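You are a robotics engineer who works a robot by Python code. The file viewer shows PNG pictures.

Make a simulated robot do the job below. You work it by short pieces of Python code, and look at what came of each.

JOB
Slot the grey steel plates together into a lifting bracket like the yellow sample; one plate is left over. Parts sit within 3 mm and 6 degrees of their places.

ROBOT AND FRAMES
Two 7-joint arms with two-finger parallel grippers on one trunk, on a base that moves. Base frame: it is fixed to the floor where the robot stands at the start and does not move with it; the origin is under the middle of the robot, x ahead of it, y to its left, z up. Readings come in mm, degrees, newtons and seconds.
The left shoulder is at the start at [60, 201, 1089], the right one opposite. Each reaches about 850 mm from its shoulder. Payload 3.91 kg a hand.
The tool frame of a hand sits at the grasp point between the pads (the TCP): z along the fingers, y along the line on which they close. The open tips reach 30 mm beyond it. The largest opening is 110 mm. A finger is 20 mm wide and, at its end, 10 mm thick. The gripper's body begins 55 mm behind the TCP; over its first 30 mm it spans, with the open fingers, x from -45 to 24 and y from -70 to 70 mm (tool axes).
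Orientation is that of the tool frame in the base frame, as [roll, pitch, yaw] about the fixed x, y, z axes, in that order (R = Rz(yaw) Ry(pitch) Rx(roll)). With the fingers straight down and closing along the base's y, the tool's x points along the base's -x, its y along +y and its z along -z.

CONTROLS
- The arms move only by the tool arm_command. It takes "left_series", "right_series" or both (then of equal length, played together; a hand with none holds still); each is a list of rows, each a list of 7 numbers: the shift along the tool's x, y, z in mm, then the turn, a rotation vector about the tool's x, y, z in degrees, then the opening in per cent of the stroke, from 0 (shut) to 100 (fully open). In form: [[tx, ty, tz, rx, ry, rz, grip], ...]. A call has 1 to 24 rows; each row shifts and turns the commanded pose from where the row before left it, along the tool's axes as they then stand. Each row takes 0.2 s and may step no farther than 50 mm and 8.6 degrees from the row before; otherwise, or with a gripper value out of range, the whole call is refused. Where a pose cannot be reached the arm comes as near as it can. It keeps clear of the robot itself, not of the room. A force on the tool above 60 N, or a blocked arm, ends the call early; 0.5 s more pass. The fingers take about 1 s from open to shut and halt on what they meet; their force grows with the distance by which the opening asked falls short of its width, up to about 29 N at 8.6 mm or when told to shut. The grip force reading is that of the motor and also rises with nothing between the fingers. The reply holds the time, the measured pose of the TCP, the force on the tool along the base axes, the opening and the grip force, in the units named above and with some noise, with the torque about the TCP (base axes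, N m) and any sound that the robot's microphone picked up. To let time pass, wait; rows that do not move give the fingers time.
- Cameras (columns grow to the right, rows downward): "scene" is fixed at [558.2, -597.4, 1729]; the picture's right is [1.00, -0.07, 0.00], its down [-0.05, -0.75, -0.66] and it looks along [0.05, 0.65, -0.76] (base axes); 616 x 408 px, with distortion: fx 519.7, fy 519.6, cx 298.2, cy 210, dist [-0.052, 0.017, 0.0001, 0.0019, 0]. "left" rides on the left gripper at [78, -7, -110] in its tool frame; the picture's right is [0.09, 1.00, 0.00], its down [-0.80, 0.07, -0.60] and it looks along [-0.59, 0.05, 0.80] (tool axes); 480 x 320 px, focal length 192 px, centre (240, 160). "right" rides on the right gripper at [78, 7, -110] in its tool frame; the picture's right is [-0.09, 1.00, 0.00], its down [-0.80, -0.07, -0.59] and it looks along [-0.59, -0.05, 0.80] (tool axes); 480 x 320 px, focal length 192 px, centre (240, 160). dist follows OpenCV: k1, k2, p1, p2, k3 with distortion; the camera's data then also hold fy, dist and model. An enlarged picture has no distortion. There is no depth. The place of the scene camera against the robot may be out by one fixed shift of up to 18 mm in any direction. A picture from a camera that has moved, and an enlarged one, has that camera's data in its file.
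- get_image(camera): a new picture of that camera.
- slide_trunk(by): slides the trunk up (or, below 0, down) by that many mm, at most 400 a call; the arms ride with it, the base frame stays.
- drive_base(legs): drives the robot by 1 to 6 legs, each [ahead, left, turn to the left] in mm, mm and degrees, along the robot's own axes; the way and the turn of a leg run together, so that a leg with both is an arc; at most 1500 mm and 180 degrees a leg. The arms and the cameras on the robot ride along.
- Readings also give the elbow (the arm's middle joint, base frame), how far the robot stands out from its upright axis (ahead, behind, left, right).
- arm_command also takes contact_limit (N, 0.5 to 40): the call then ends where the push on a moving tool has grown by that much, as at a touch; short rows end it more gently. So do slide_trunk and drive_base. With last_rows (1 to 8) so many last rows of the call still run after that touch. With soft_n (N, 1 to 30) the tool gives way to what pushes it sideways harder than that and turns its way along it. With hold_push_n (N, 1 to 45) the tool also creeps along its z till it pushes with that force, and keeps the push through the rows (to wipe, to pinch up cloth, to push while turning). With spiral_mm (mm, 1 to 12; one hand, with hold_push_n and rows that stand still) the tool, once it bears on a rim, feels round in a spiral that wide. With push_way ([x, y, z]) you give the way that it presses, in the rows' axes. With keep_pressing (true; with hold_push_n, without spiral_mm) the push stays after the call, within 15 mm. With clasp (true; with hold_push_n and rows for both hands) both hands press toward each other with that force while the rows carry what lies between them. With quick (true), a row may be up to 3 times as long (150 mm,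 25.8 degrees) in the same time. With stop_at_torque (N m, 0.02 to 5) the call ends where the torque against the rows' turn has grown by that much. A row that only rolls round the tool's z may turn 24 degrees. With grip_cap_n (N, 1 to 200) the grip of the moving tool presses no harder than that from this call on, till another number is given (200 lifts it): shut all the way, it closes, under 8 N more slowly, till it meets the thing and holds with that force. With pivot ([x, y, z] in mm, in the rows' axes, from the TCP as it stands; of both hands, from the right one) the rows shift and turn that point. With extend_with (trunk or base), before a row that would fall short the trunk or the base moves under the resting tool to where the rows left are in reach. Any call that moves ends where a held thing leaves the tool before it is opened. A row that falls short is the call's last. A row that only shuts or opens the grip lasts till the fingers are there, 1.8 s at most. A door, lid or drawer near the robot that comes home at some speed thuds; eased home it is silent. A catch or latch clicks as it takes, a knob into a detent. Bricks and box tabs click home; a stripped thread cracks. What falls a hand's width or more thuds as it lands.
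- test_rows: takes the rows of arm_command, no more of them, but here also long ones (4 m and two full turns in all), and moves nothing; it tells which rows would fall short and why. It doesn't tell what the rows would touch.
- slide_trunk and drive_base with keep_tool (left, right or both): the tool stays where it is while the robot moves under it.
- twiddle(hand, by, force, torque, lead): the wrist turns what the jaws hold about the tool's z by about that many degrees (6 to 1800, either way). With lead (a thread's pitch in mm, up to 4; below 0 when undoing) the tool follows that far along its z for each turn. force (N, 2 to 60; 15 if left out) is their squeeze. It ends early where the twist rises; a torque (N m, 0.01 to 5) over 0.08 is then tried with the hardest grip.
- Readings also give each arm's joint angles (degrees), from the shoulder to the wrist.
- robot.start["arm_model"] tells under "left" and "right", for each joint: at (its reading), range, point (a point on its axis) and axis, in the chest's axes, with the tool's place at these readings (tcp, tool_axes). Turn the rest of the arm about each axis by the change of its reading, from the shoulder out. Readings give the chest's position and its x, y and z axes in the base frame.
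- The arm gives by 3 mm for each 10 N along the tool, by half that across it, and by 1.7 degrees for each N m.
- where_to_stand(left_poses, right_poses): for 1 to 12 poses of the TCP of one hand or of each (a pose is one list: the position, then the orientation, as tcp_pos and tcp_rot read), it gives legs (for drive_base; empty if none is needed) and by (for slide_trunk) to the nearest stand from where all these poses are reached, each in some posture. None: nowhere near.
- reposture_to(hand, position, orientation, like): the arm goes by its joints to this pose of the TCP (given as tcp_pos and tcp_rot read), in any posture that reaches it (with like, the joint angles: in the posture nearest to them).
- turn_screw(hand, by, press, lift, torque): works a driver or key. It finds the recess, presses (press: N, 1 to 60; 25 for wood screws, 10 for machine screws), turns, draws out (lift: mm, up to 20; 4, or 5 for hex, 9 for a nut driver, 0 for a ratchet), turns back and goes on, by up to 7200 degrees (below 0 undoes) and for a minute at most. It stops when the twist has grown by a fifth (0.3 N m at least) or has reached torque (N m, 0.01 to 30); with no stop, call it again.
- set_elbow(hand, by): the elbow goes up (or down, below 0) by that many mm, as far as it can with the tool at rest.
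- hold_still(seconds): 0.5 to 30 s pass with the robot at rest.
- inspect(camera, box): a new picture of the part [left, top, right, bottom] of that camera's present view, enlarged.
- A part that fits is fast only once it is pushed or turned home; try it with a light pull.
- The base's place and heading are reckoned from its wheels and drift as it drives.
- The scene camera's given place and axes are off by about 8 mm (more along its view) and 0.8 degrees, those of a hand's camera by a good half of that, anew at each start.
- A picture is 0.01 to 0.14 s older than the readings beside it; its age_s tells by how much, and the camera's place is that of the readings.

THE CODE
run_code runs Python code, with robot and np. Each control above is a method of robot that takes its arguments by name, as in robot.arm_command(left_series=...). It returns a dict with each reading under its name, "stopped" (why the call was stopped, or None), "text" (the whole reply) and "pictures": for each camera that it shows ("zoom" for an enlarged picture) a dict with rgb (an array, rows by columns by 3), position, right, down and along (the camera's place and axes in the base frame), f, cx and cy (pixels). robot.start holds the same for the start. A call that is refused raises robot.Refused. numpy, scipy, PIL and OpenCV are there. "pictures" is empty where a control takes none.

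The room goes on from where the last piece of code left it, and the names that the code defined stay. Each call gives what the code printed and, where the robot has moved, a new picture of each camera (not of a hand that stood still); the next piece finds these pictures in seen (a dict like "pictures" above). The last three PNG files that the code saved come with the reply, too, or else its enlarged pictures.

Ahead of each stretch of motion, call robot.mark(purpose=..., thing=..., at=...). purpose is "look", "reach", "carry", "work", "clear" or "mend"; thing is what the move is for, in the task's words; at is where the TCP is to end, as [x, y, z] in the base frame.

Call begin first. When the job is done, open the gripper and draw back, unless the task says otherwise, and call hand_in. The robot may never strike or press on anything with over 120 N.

Request:
begin()

```text
The code runs in /workdir/runs/start0.
clock: 0.0
left_tcp_pos: [458.7, 290.9, 1117.1]
left_tcp_rot: [180.0, -0.1, 180.0]
left_contact_force: [-1.4, 0.6, 0.2]
left_ft_torque: [0.01, -0.02, 0.01]
left_finger_gap: 109.9
left_gripper_force: 0.1
left_joint angles: [1.8, 16.2, 1.5, 87.4, -21.0, 77.1, 4.5]
left_elbow: [152.5, 315.5, 1392.3]
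right_tcp_pos: [363.9, -438.6, 1164.3]
right_tcp_rot: [180.0, -0.1, -180.0]
right_contact_force: [0.9, -0.5, -0.7]
right_ft_torque: [0.03, 0.01, -0.02]
right_finger_gap: 110.0
right_gripper_force: 0.1
right_joint angles: [22.4, 2.7, -0.2, 85.7, -18.6, 84.0, -22.0]
right_elbow: [74.1, -323.8, 1404.7]
trunk travel left (down, up): [-533.0, 57.0]
robot x, y, heading: [0.5, -0.5, 0.1]
stands out: [504.0, 287.0, 378.0, 509.0]
chest position: [1.6, -0.4, 1087.5]
chest axes: [[1.0, 0.0, -0.0014], [0.0, 1.0, 0.0002], [0.0014, -0.0002, 1.0]]
at 0 s; pictures: scene, right, left
```

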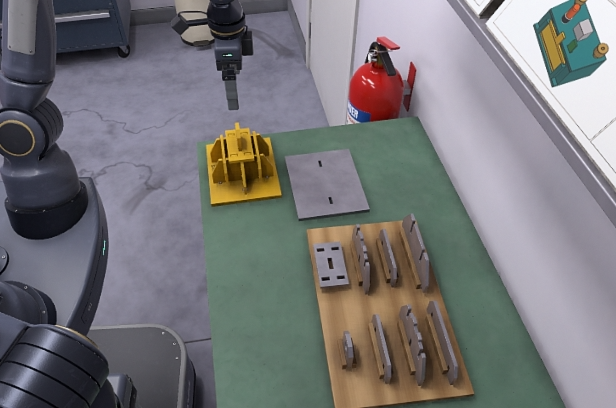

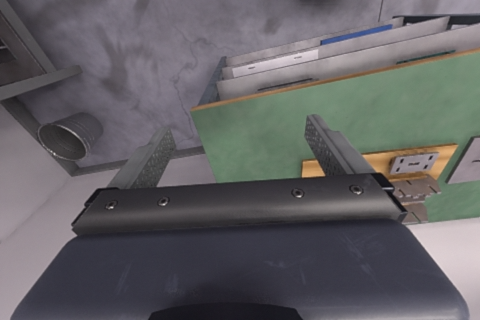

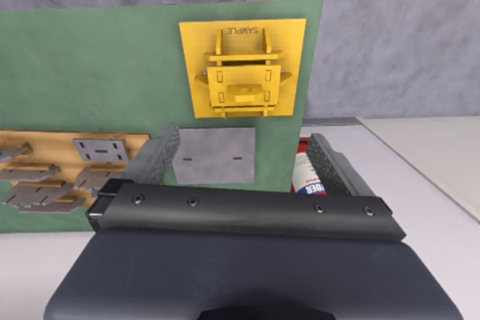

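```python
from PIL import Image
import cv2
print(robot.start.keys())
for k,v in robot.start['pictures'].items():
    print(k,{a:b for a,b in v.items() if a!='rgb'})
print(robot.start['arm_model'])
def save(p,name):
    Image.fromarray(np.asarray(p['rgb']).astype(np.uint8)).save(name)
Z={}
def zoom(cam,box,name):
    r=robot.inspect(camera=cam,box=box); p=r['pictures']['zoom']; Z[name]=p; save(p,name+'.png'); print(name,p['rgb'].shape,{a:b for a,b in p.items() if a!='rgb'}); return p
zoom('scene',[190,115,300,215],'s_sample')
zoom('scene',[295,205,445,305],'s_rack1')
zoom('scene',[325,290,475,400],'s_rack2')
```

```text
dict_keys(['stopped', 'text', 'clock', 'left_tcp_pos', 'left_tcp_rot', 'left_contact_force', 'left_ft_torque', 'left_finger_gap', 'left_gripper_force', 'left_joint angles', 'left_elbow', 'right_tcp_pos', 'right_tcp_rot', 'right_contact_force', 'right_ft_torque', 'right_finger_gap', 'right_gripper_force', 'right_joint angles', 'right_elbow', 'trunk travel left (down, up)', 'robot x, y, heading', 'stands out', 'chest position', 'chest axes', 'pictures', 'arm_model'])
scene {'position': array([ 558.2, -597.4, 1729. ]), 'right': array([ 0.9976, -0.0696,  0.    ]), 'down': array([-0.0526, -0.7533, -0.6555]), 'along': array([ 0.0457,  0.6539, -0.7552]), 'f': 519.7, 'cx': 298.2, 'cy': 210.0, 'fy': 519.6, 'dist': array([-0.052 ,  0.017 ,  0.0001,  0.0019,  0.    ]), 'model': 'radial', 'age_s': 0.078}
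right {'position': array([ 286.1, -433.1, 1275. ]), 'right': array([ 8.540e-02,  9.963e-01, -5.000e-04]), 'down': array([ 0.8032, -0.0685,  0.5919]), 'along': array([ 0.5897, -0.051 , -0.8061]), 'f': 191.5, 'cx': 240.0, 'cy': 160.0, 'age_s': 0.045}
left {'position': array([ 380.9,  284.2, 1228.7]), 'right': array([-8.730e-02,  9.962e-01, -4.000e-04]), 'down': array([0.8013, 0.0704, 0.5942]), 'along': array([ 0.592 ,  0.0516, -0.8043]), 'f': 191.5, 'cx': 240.0, 'cy': 160.0, 'age_s': 0.014}
{'left': {'at': [1.81, 16.22, 1.46, 87.43, -21.02, 77.06, 4.47], 'range': [[-129.0, 129.0], [-84.0, 118.0], [-147.0, 147.0], [2.0, 152.0], [-164.0, 164.0], [-115.0, 115.0], [-172.0, 172.0]], 'point': [[58.7, 146.4, -150.9], [58.4, 201.7, 0.3], [86.6, 235.9, 91.4], [152.4, 315.8, 304.2], [249.5, 308.2, 282.0], [455.7, 292.1, 234.9], [455.8, 292.1, 164.9]], 'axis': [[-0.0013, 0.3431, 0.9393], [-0.0311, 0.9388, -0.343], [-0.278, -0.3378, -0.8993], [-0.0067, 0.9368, -0.3498], [-0.9721, 0.076, 0.2221], [0.0779, 0.997, -0.0001], [-0.0019, 0.0003, 1.0]], 'slides': [False, False, False, False, False, False, False], 'tcp': [456.1, 292.1, 29.9], 'tool_axes': [[-1.0, 0.0, -0.0019], [0.0, 1.0, -0.0002], [0.0019, -0.0003, -1.0]]}, 'right': {'at': [22.45, 2.74, -0.19, 85.71, -18.65, 83.96, -21.95], 'range': [[-129.0, 129.0], [-84.0, 118.0], [-147.0, 147.0], [2.0, 152.0], [-164.0, 164.0], [-115.0, 115.0], [-172.0, 172.0]], 'point': [[58.7, -146.0, -150.8], [58.4, -201.1, 0.4], [62.8, -237.6, 94.9], [72.9, -322.6, 315.4], [165.1, -359.6, 304.9], [360.8, -438.3, 282.6], [360.8, -438.4, 212.6]], 'axis': [[0.0013, 0.3427, -0.9395], [0.3814, 0.8683, 0.3173], [0.0428, -0.3594, 0.9322], [0.3844, 0.8672, 0.3167], [0.9228, -0.3707, -0.1052], [0.3726, 0.928, -0.0014], [-0.0004, -0.0013, -1.0]], 'slides': [False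, False, False, False, False, False, False], 'tcp': [360.8, -438.5, 77.6], 'tool_axes': [[-1.0, -0.0013, 0.0004], [-0.0013, 1.0, -0.0013], [-0.0004, -0.0013, -1.0]]}}
s_sample (411, 616, 3) {'position': array([ 558.2, -597.4, 1729. ]), 'right': array([ 0.9976, -0.0696,  0.    ]), 'down': array([-0.0526, -0.7533, -0.6555]), 'along': array([ 0.0457,  0.6539, -0.7552]), 'f': 2123.1, 'cx': 526.5, 'cy': 390.0, 'age_s': 0.078}
s_rack1 (411, 616, 3) {'position': array([ 558.2, -597.4, 1729. ]), 'right': array([ 0.9976, -0.0696,  0.    ]), 'down': array([-0.0526, -0.7533, -0.6555]), 'along': array([ 0.0457,  0.6539, -0.7552]), 'f': 2125.0, 'cx': 13.3, 'cy': 20.4, 'age_s': 0.078}
s_rack2 (411, 616, 3) {'position': array([ 558.2, -597.4, 1729. ]), 'right': array([ 0.9976, -0.0696,  0.    ]), 'down': array([-0.0526, -0.7533, -0.6555]), 'along': array([ 0.0457,  0.6539, -0.7552]), 'f': 1905.0, 'cx': -68.2, 'cy': -293.6, 'age_s': 0.078}
at 0 s; pictures: s_sample.png, s_rack1.png, s_rack2.png
```

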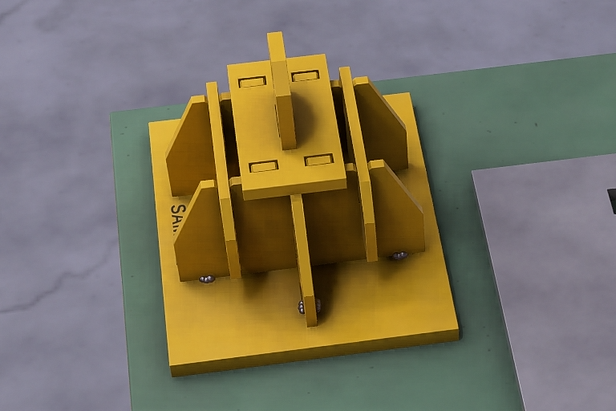

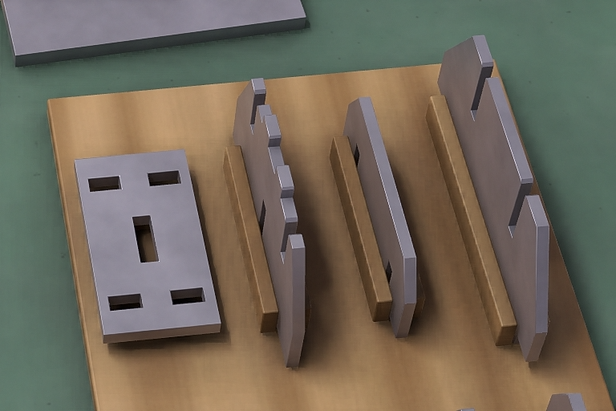

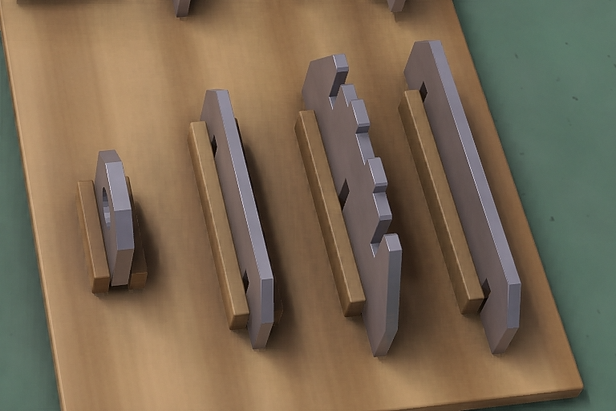

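```python
zoom('left',[165,15,325,125],'l_sample')
zoom('left',[0,120,150,220],'l_rack')
zoom('scene',[275,135,395,225],'s_base')
```

```text
l_sample (320, 480, 3) {'position': array([ 380.9,  284.2, 1228.7]), 'right': array([-8.730e-02,  9.962e-01, -4.000e-04]), 'down': array([0.8013, 0.0704, 0.5942]), 'along': array([ 0.592 ,  0.0516, -0.8043]), 'f': 557.2, 'cx': 225.5, 'cy': 421.8, 'age_s': 0.014}
l_rack (320, 480, 3) {'position': array([ 380.9,  284.2, 1228.7]), 'right': array([-8.730e-02,  9.962e-01, -4.000e-04]), 'down': array([0.8013, 0.0704, 0.5942]), 'along': array([ 0.592 ,  0.0516, -0.8043]), 'f': 612.9, 'cx': 768.0, 'cy': 128.0, 'age_s': 0.014}
s_base (411, 616, 3) {'position': array([ 558.2, -597.4, 1729. ]), 'right': array([ 0.9976, -0.0696,  0.    ]), 'down': array([-0.0526, -0.7533, -0.6555]), 'along': array([ 0.0457,  0.6539, -0.7552]), 'f': 2366.0, 'cx': 140.2, 'cy': 342.2, 'age_s': 0.078}
at 0 s; pictures: l_sample.png, l_rack.png, s_base.png
```

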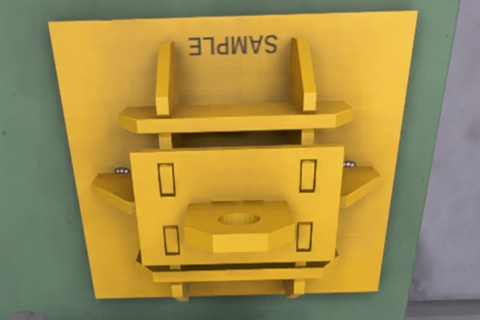

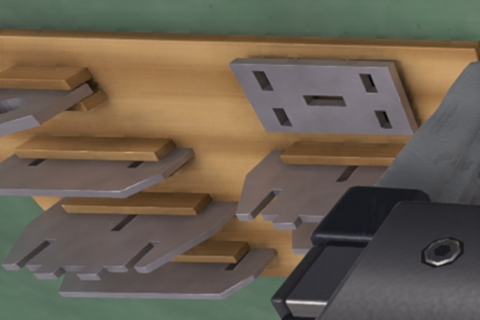

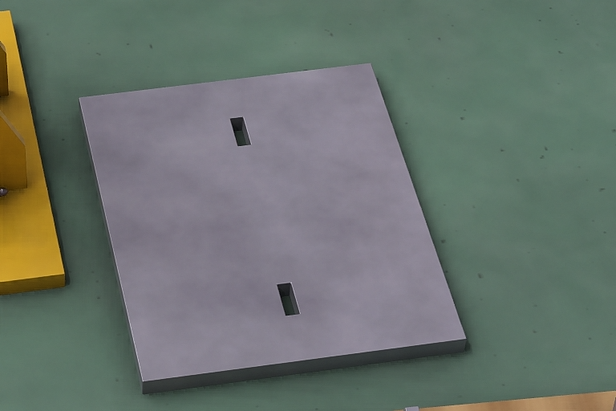

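```python
zoom('left',[195,35,295,122],'l_sample2')
zoom('right',[370,130,480,230],'r_rack')
zoom('scene',[200,118,290,208],'s_sample2')
```

```text
l_sample2 (320, 480, 3) {'position': array([ 380.9,  284.2, 1228.7]), 'right': array([-8.730e-02,  9.962e-01, -4.000e-04]), 'down': array([0.8013, 0.0704, 0.5942]), 'along': array([ 0.592 ,  0.0516, -0.8043]), 'f': 704.5, 'cx': 221.6, 'cy': 459.8, 'age_s': 0.014}
r_rack (320, 480, 3) {'position': array([ 286.1, -433.1, 1275. ]), 'right': array([ 8.540e-02,  9.963e-01, -5.000e-04]), 'down': array([ 0.8032, -0.0685,  0.5919]), 'along': array([ 0.5897, -0.051 , -0.8061]), 'f': 612.9, 'cx': -288.0, 'cy': 96.0, 'age_s': 0.045}
s_sample2 (411, 616, 3) {'position': array([ 558.2, -597.4, 1729. ]), 'right': array([ 0.9976, -0.0696,  0.    ]), 'down': array([-0.0526, -0.7533, -0.6555]), 'along': array([ 0.0457,  0.6539, -0.7552]), 'f': 2359.2, 'cx': 550.4, 'cy': 419.5, 'age_s': 0.078}
at 0 s; pictures: l_sample2.png, r_rack.png, s_sample2.png
```

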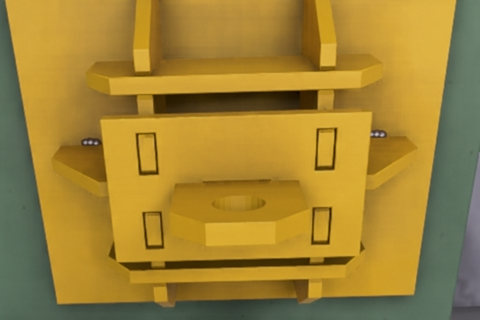

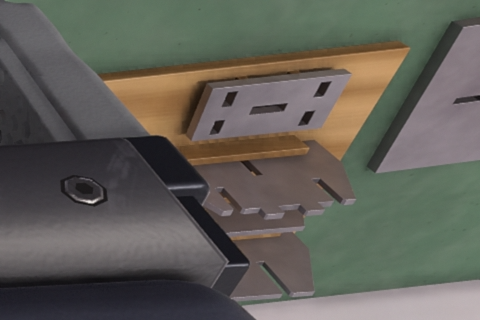

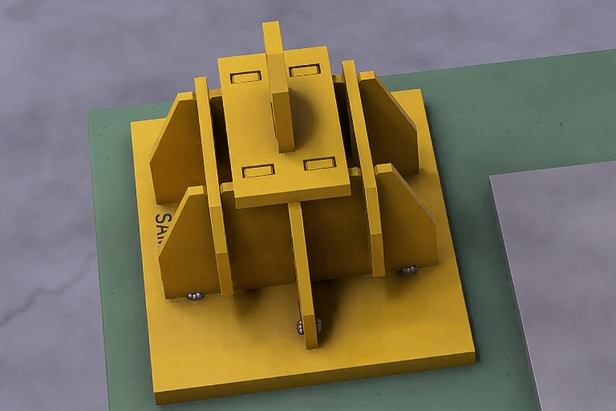

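```python
from scipy.spatial.transform import Rotation as Rot
from scipy.optimize import least_squares
np.set_printoptions(precision=2,suppress=True,linewidth=150)
def ray(p,uv):
    x=(uv[0]-p['cx'])/p['f']; y=(uv[1]-p['cy'])/p.get('fy',p['f'])
    d=np.array(p['right'])*x+np.array(p['down'])*y+np.array(p['along'])
    return np.array(p['position'],float),d/np.linalg.norm(d)
def onz(p,uv,z):
    o,d=ray(p,uv); return o+d*(z-o[2])/d[2]
def proj(p,P):
    P=np.atleast_2d(P)-np.array(p['position'])
    z=P@np.array(p['along'])
    return np.stack([p['cx']+p['f']*(P@np.array(p['right']))/z,p['cy']+p.get('fy',p['f'])*(P@np.array(p['down']))/z],1)
def tri(obs):
    A=np.zeros((3,3));b=np.zeros(3);R=[]
    for p,uv in obs:
        o,d=ray(p,uv);M=np.eye(3)-np.outer(d,d);A+=M;b+=M@o;R.append((o,M))
    X=np.linalg.solve(A,b)
    return X,[round(float(np.linalg.norm(M@(X-o))),2) for o,M in R]
def zoom(cam,box,name,up=2,show=True):
    r=robot.inspect(camera=cam,box=box); p=r['pictures']['zoom']; Z[name]=p
    if show:
        im=Image.fromarray(np.asarray(p['rgb']).astype(np.uint8)); im=im.resize((im.width*up,im.height*up),Image.BICUBIC); im.save(name+'.png')
    return p
zoom('left',[165,120,270,190],'l_base')
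zoom('scene',[195,118,297,186],'s_sampA')
zoom('scene',[195,142,297,210],'s_sampB')
```

```text
at 0 s; pictures: l_base.png, s_sampA.png, s_sampB.png
```

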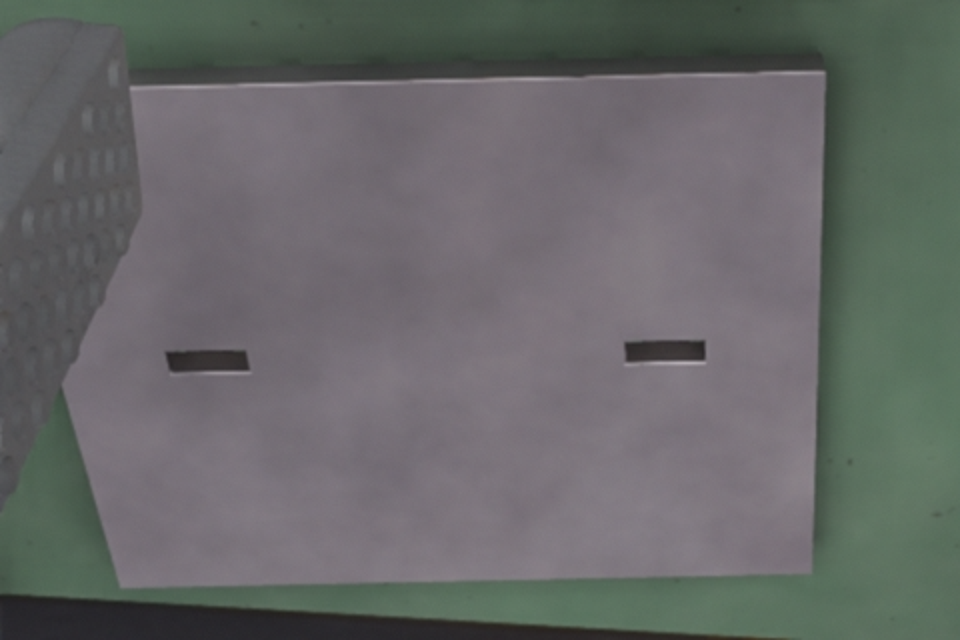

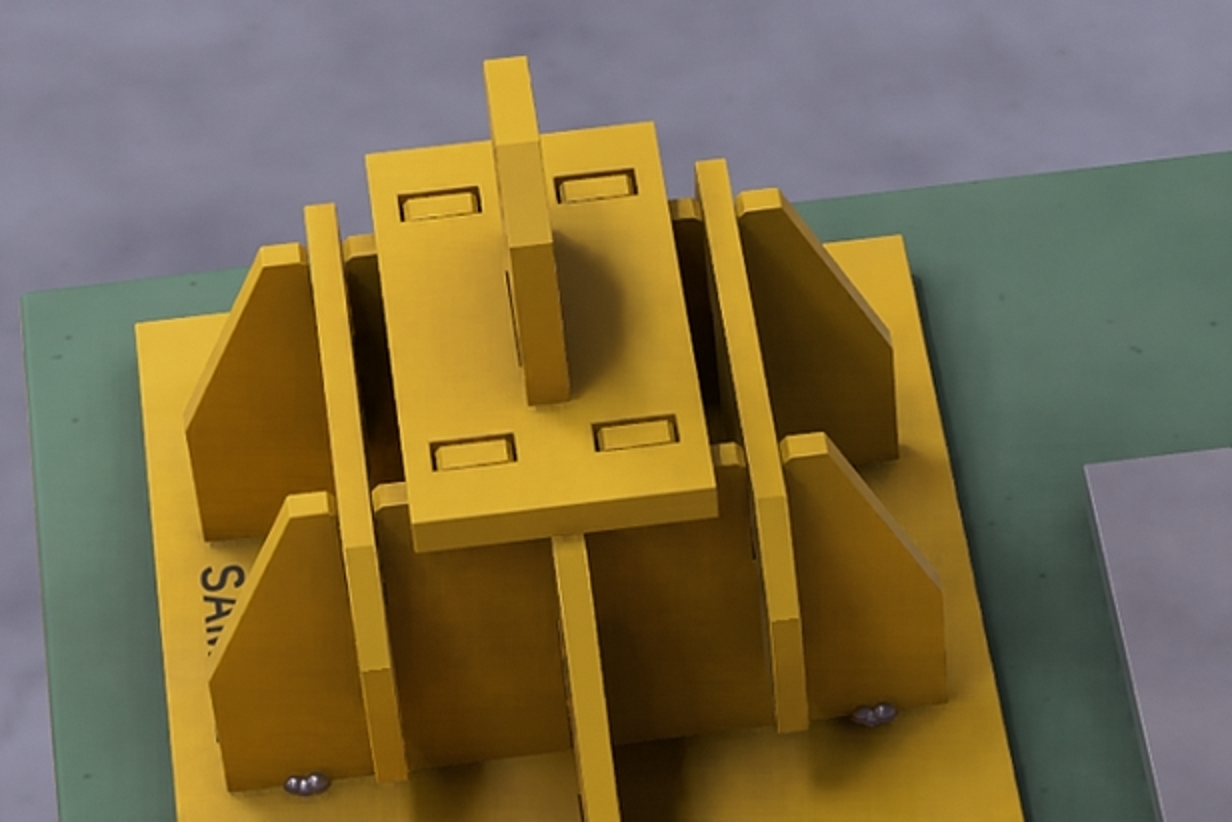

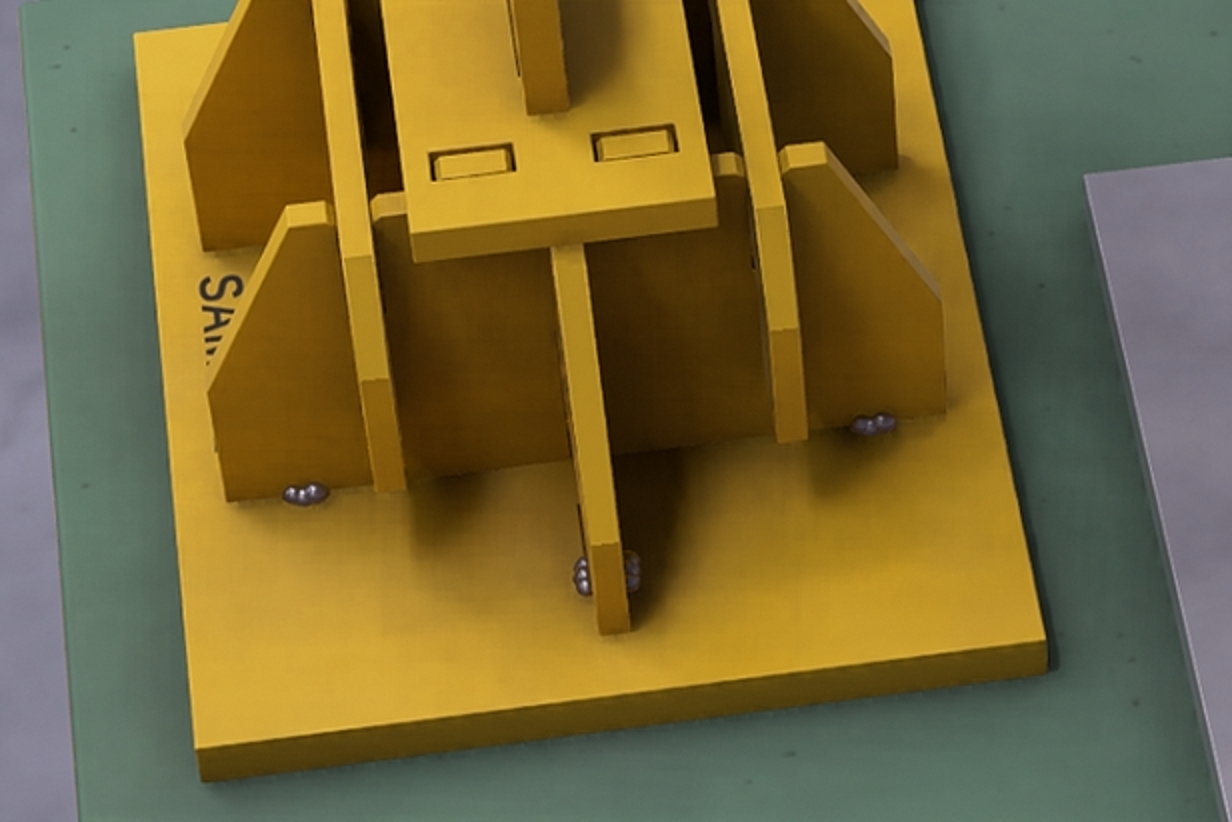

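```python
h=lambda u,v:(u/2,v/2)
L=Z['l_base'];S=Z['s_base']
print('base far-left',tri([(S,(79,98)),(L,h(826,71))]))
print('base far-right',tri([(S,(370,63)),(L,h(812,573))]))
print('base near-right',tri([(S,(466,338)),(L,h(121,587))]))
print('slot far',tri([(S,(240.7,131.5)),(L,h(665,352))]))
print('slot near',tri([(S,(287.7,299.2)),(L,h(208,362))]))
A=Z['s_sampA'];B=Z['s_sampB'];LS=Z['l_sample']
print('samp c1',tri([(B,h(134,34)),(LS,(417,11))]))
print('samp c2',tri([(B,h(196,748)),(LS,(49,22))]))
print('samp c3',tri([(B,h(1046,640)),(LS,(96,298))]))
print('samp c4',tri([(A,h(902,235)),(LS,(378,291))]))
print('cap c1',tri([(A,h(366,154)),(LS,(342,147))]))
print('cap c2',tri([(A,h(412,523)),(LS,(130,153))]))
print('cap c3',tri([(A,h(716,487)),(LS,(142,265))]))
print('cap c4',tri([(A,h(653,121)),(LS,(334,260))]))
zoom('left',[195,25,295,92],'l_sampA',3)
zoom('left',[195,60,295,127],'l_sampB',3)
```

```text
base far-left (array([582.94, 339.6 , 842.7 ]), [9.68, 9.68])
base far-right (array([747.76, 357.66, 841.97]), [6.93, 6.93])
base near-right (array([766.  , 149.97, 848.57]), [7.18, 7.18])
slot far (array([669.48, 306.7 , 843.58]), [8.32, 8.32])
slot near (array([680.46, 182.22, 847.77]), [8.02, 8.02])
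samp c1 (array([383.89, 389.52, 854.55]), [11.87, 11.87])
samp c2 (array([405.37, 190.3 , 853.92]), [11.01, 11.01])
samp c3 (array([567.73, 207.4 , 848.03]), [9.94, 9.94])
samp c4 (array([547.49, 416.5 , 839.8 ]), [10.2, 10.2])
cap c1 (array([441.24, 349.76, 927.65]), [11.7, 11.7])
cap c2 (array([452.45, 244.71, 928.84]), [11.13, 11.13])
cap c3 (array([509.68, 250.74, 926.46]), [10.55, 10.55])
cap c4 (array([498.86, 359.68, 922.24]), [10.75, 10.75])
at 0 s; pictures: l_sampA.png, l_sampB.png
```

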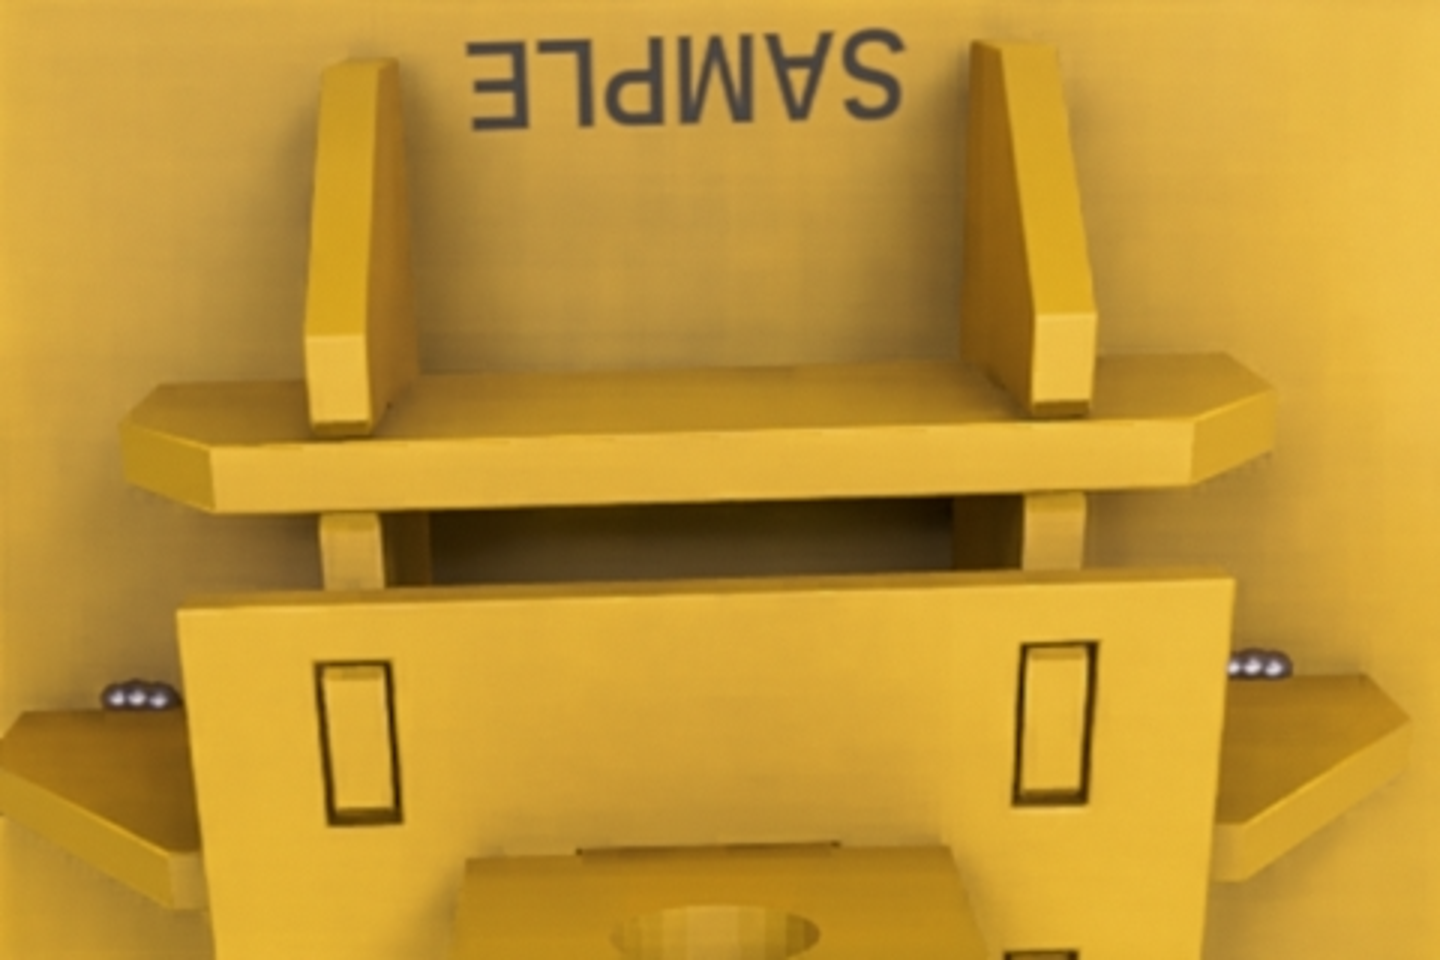

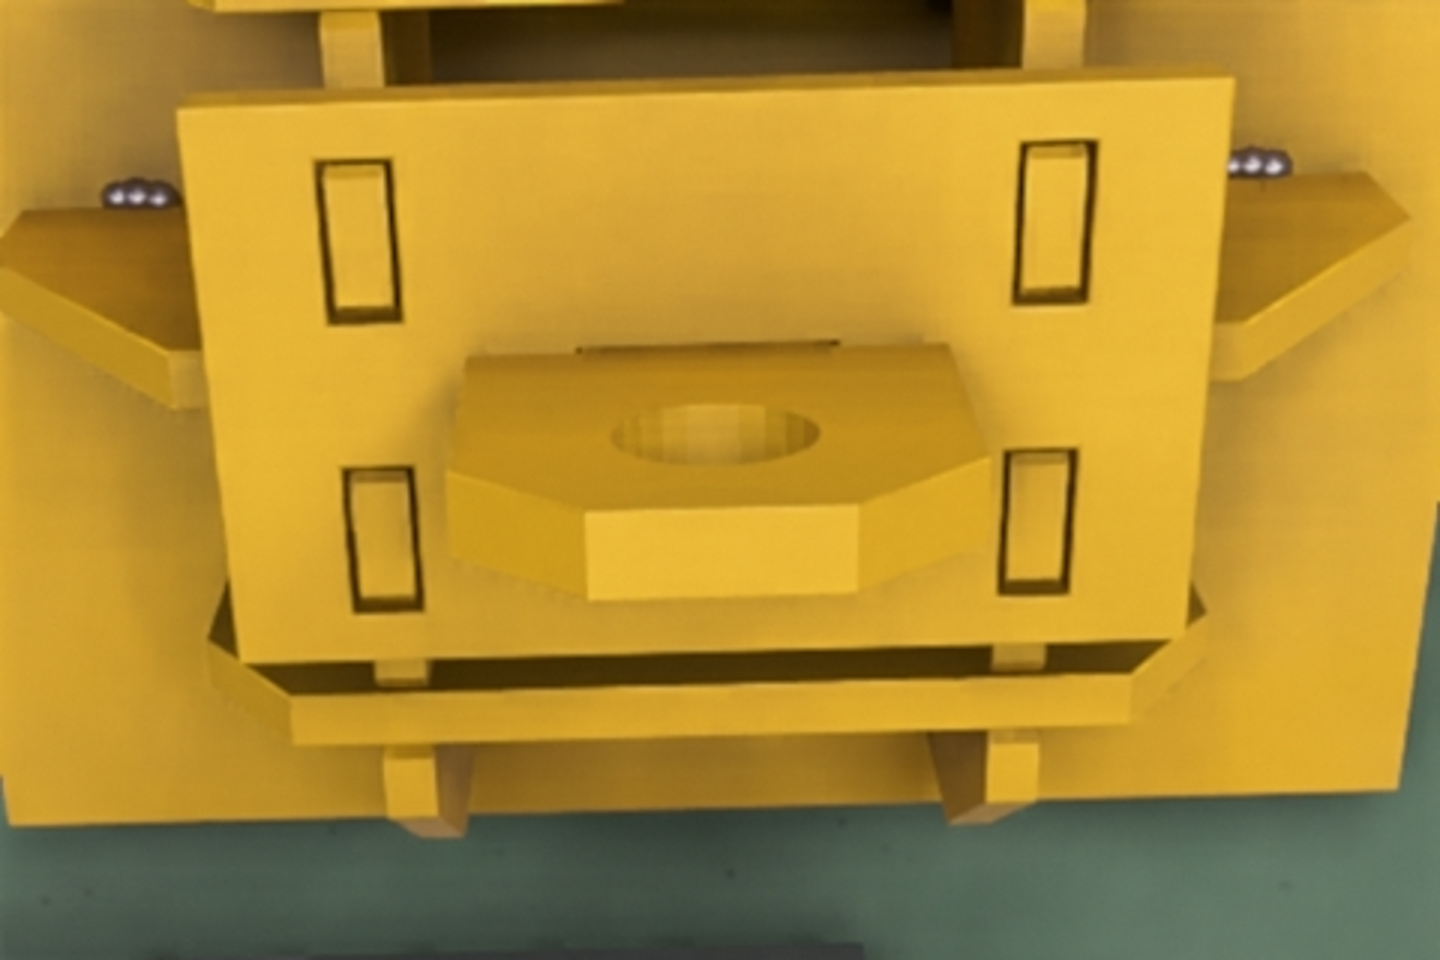

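```python
zoom('scene',[300,222,408,298],'s_r1a')
zoom('scene',[340,210,466,298],'s_r1b')
zoom('scene',[345,296,485,392],'s_r2b')
```

```text
at 0 s; pictures: s_r1a.png, s_r1b.png, s_r2b.png
```

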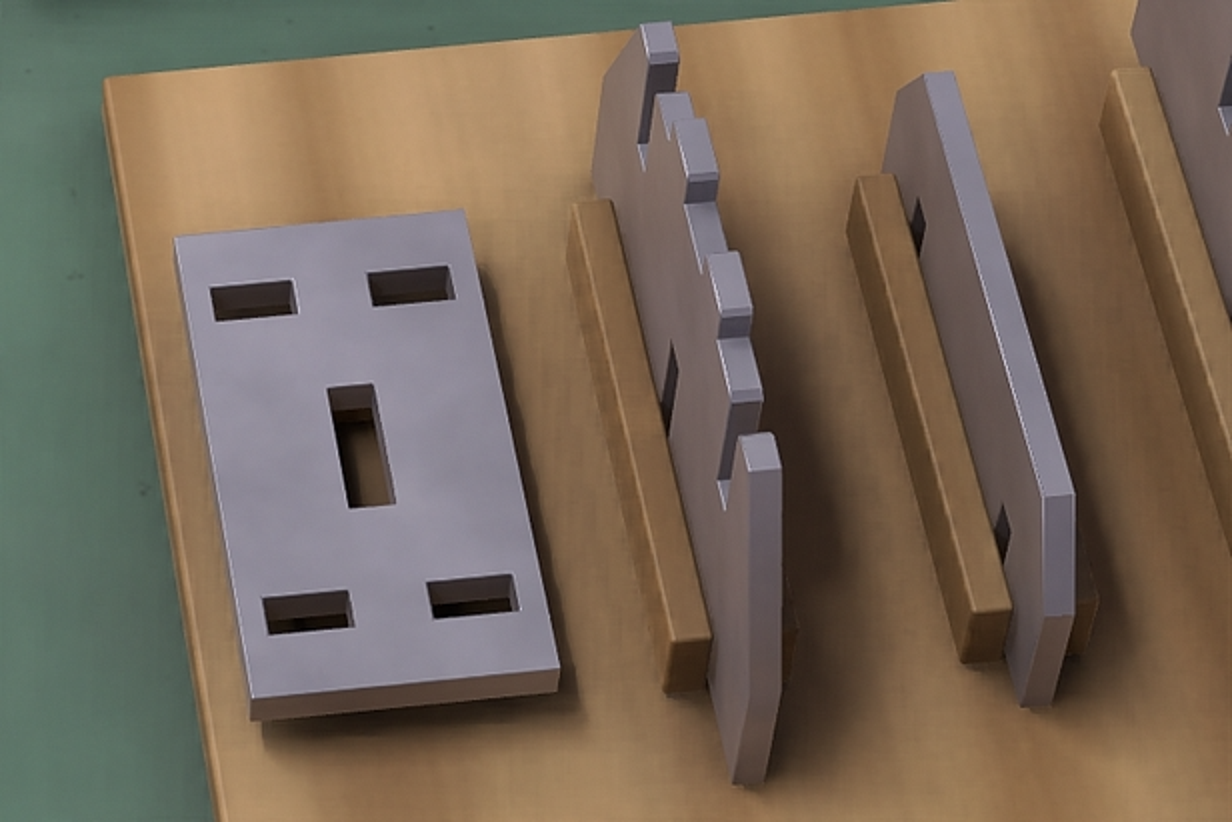

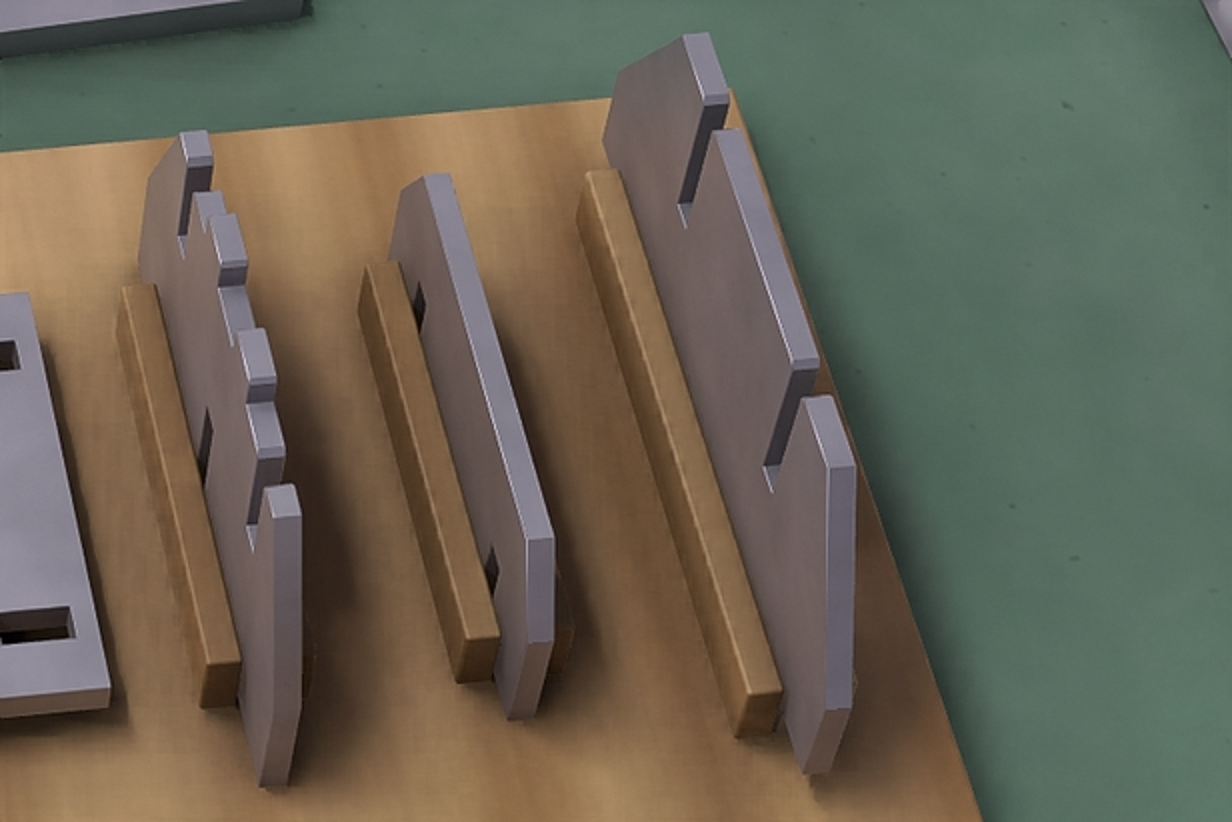

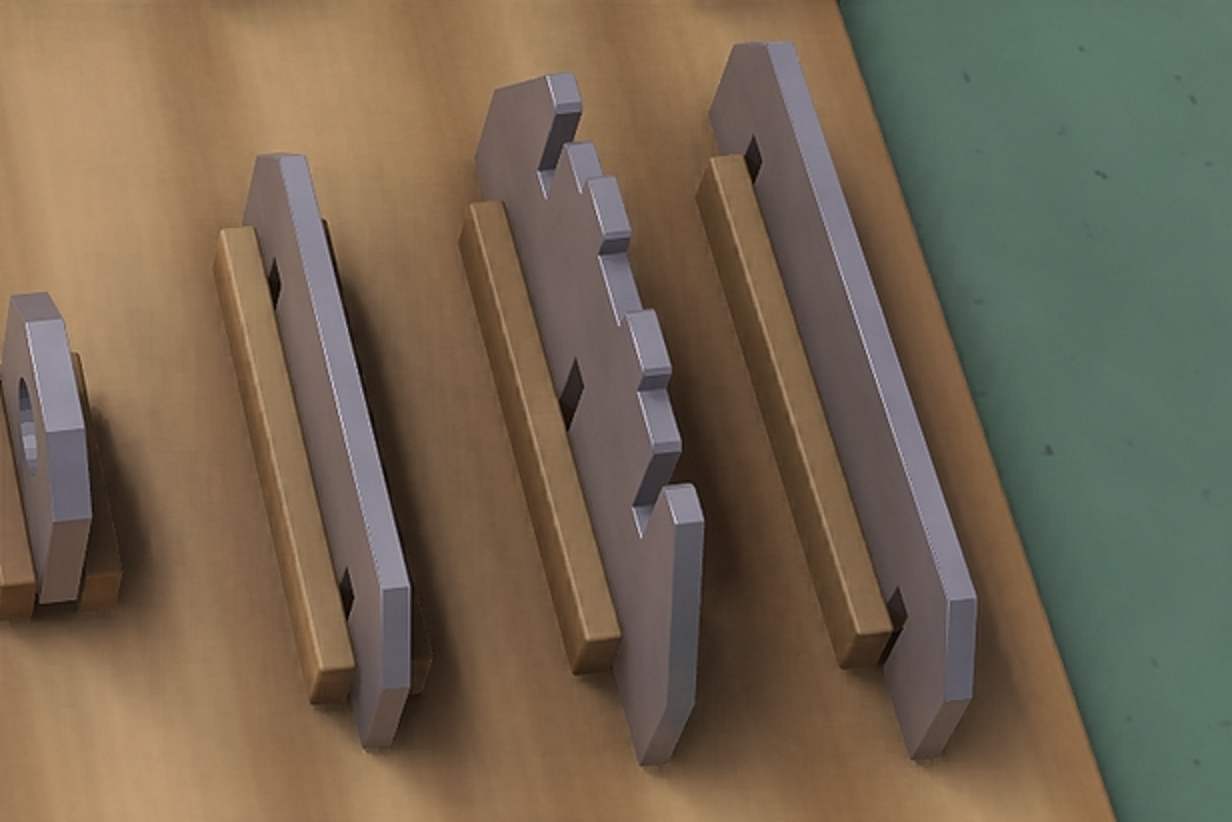

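```python
zoom('scene',[312,310,424,388],'s_r2a')
zoom('left',[0,125,135,220],'l_rack',3)
zoom('right',[370,138,480,228],'r_rack',3)
```

```text
at 0 s; pictures: s_r2a.png, l_rack.png, r_rack.png
```

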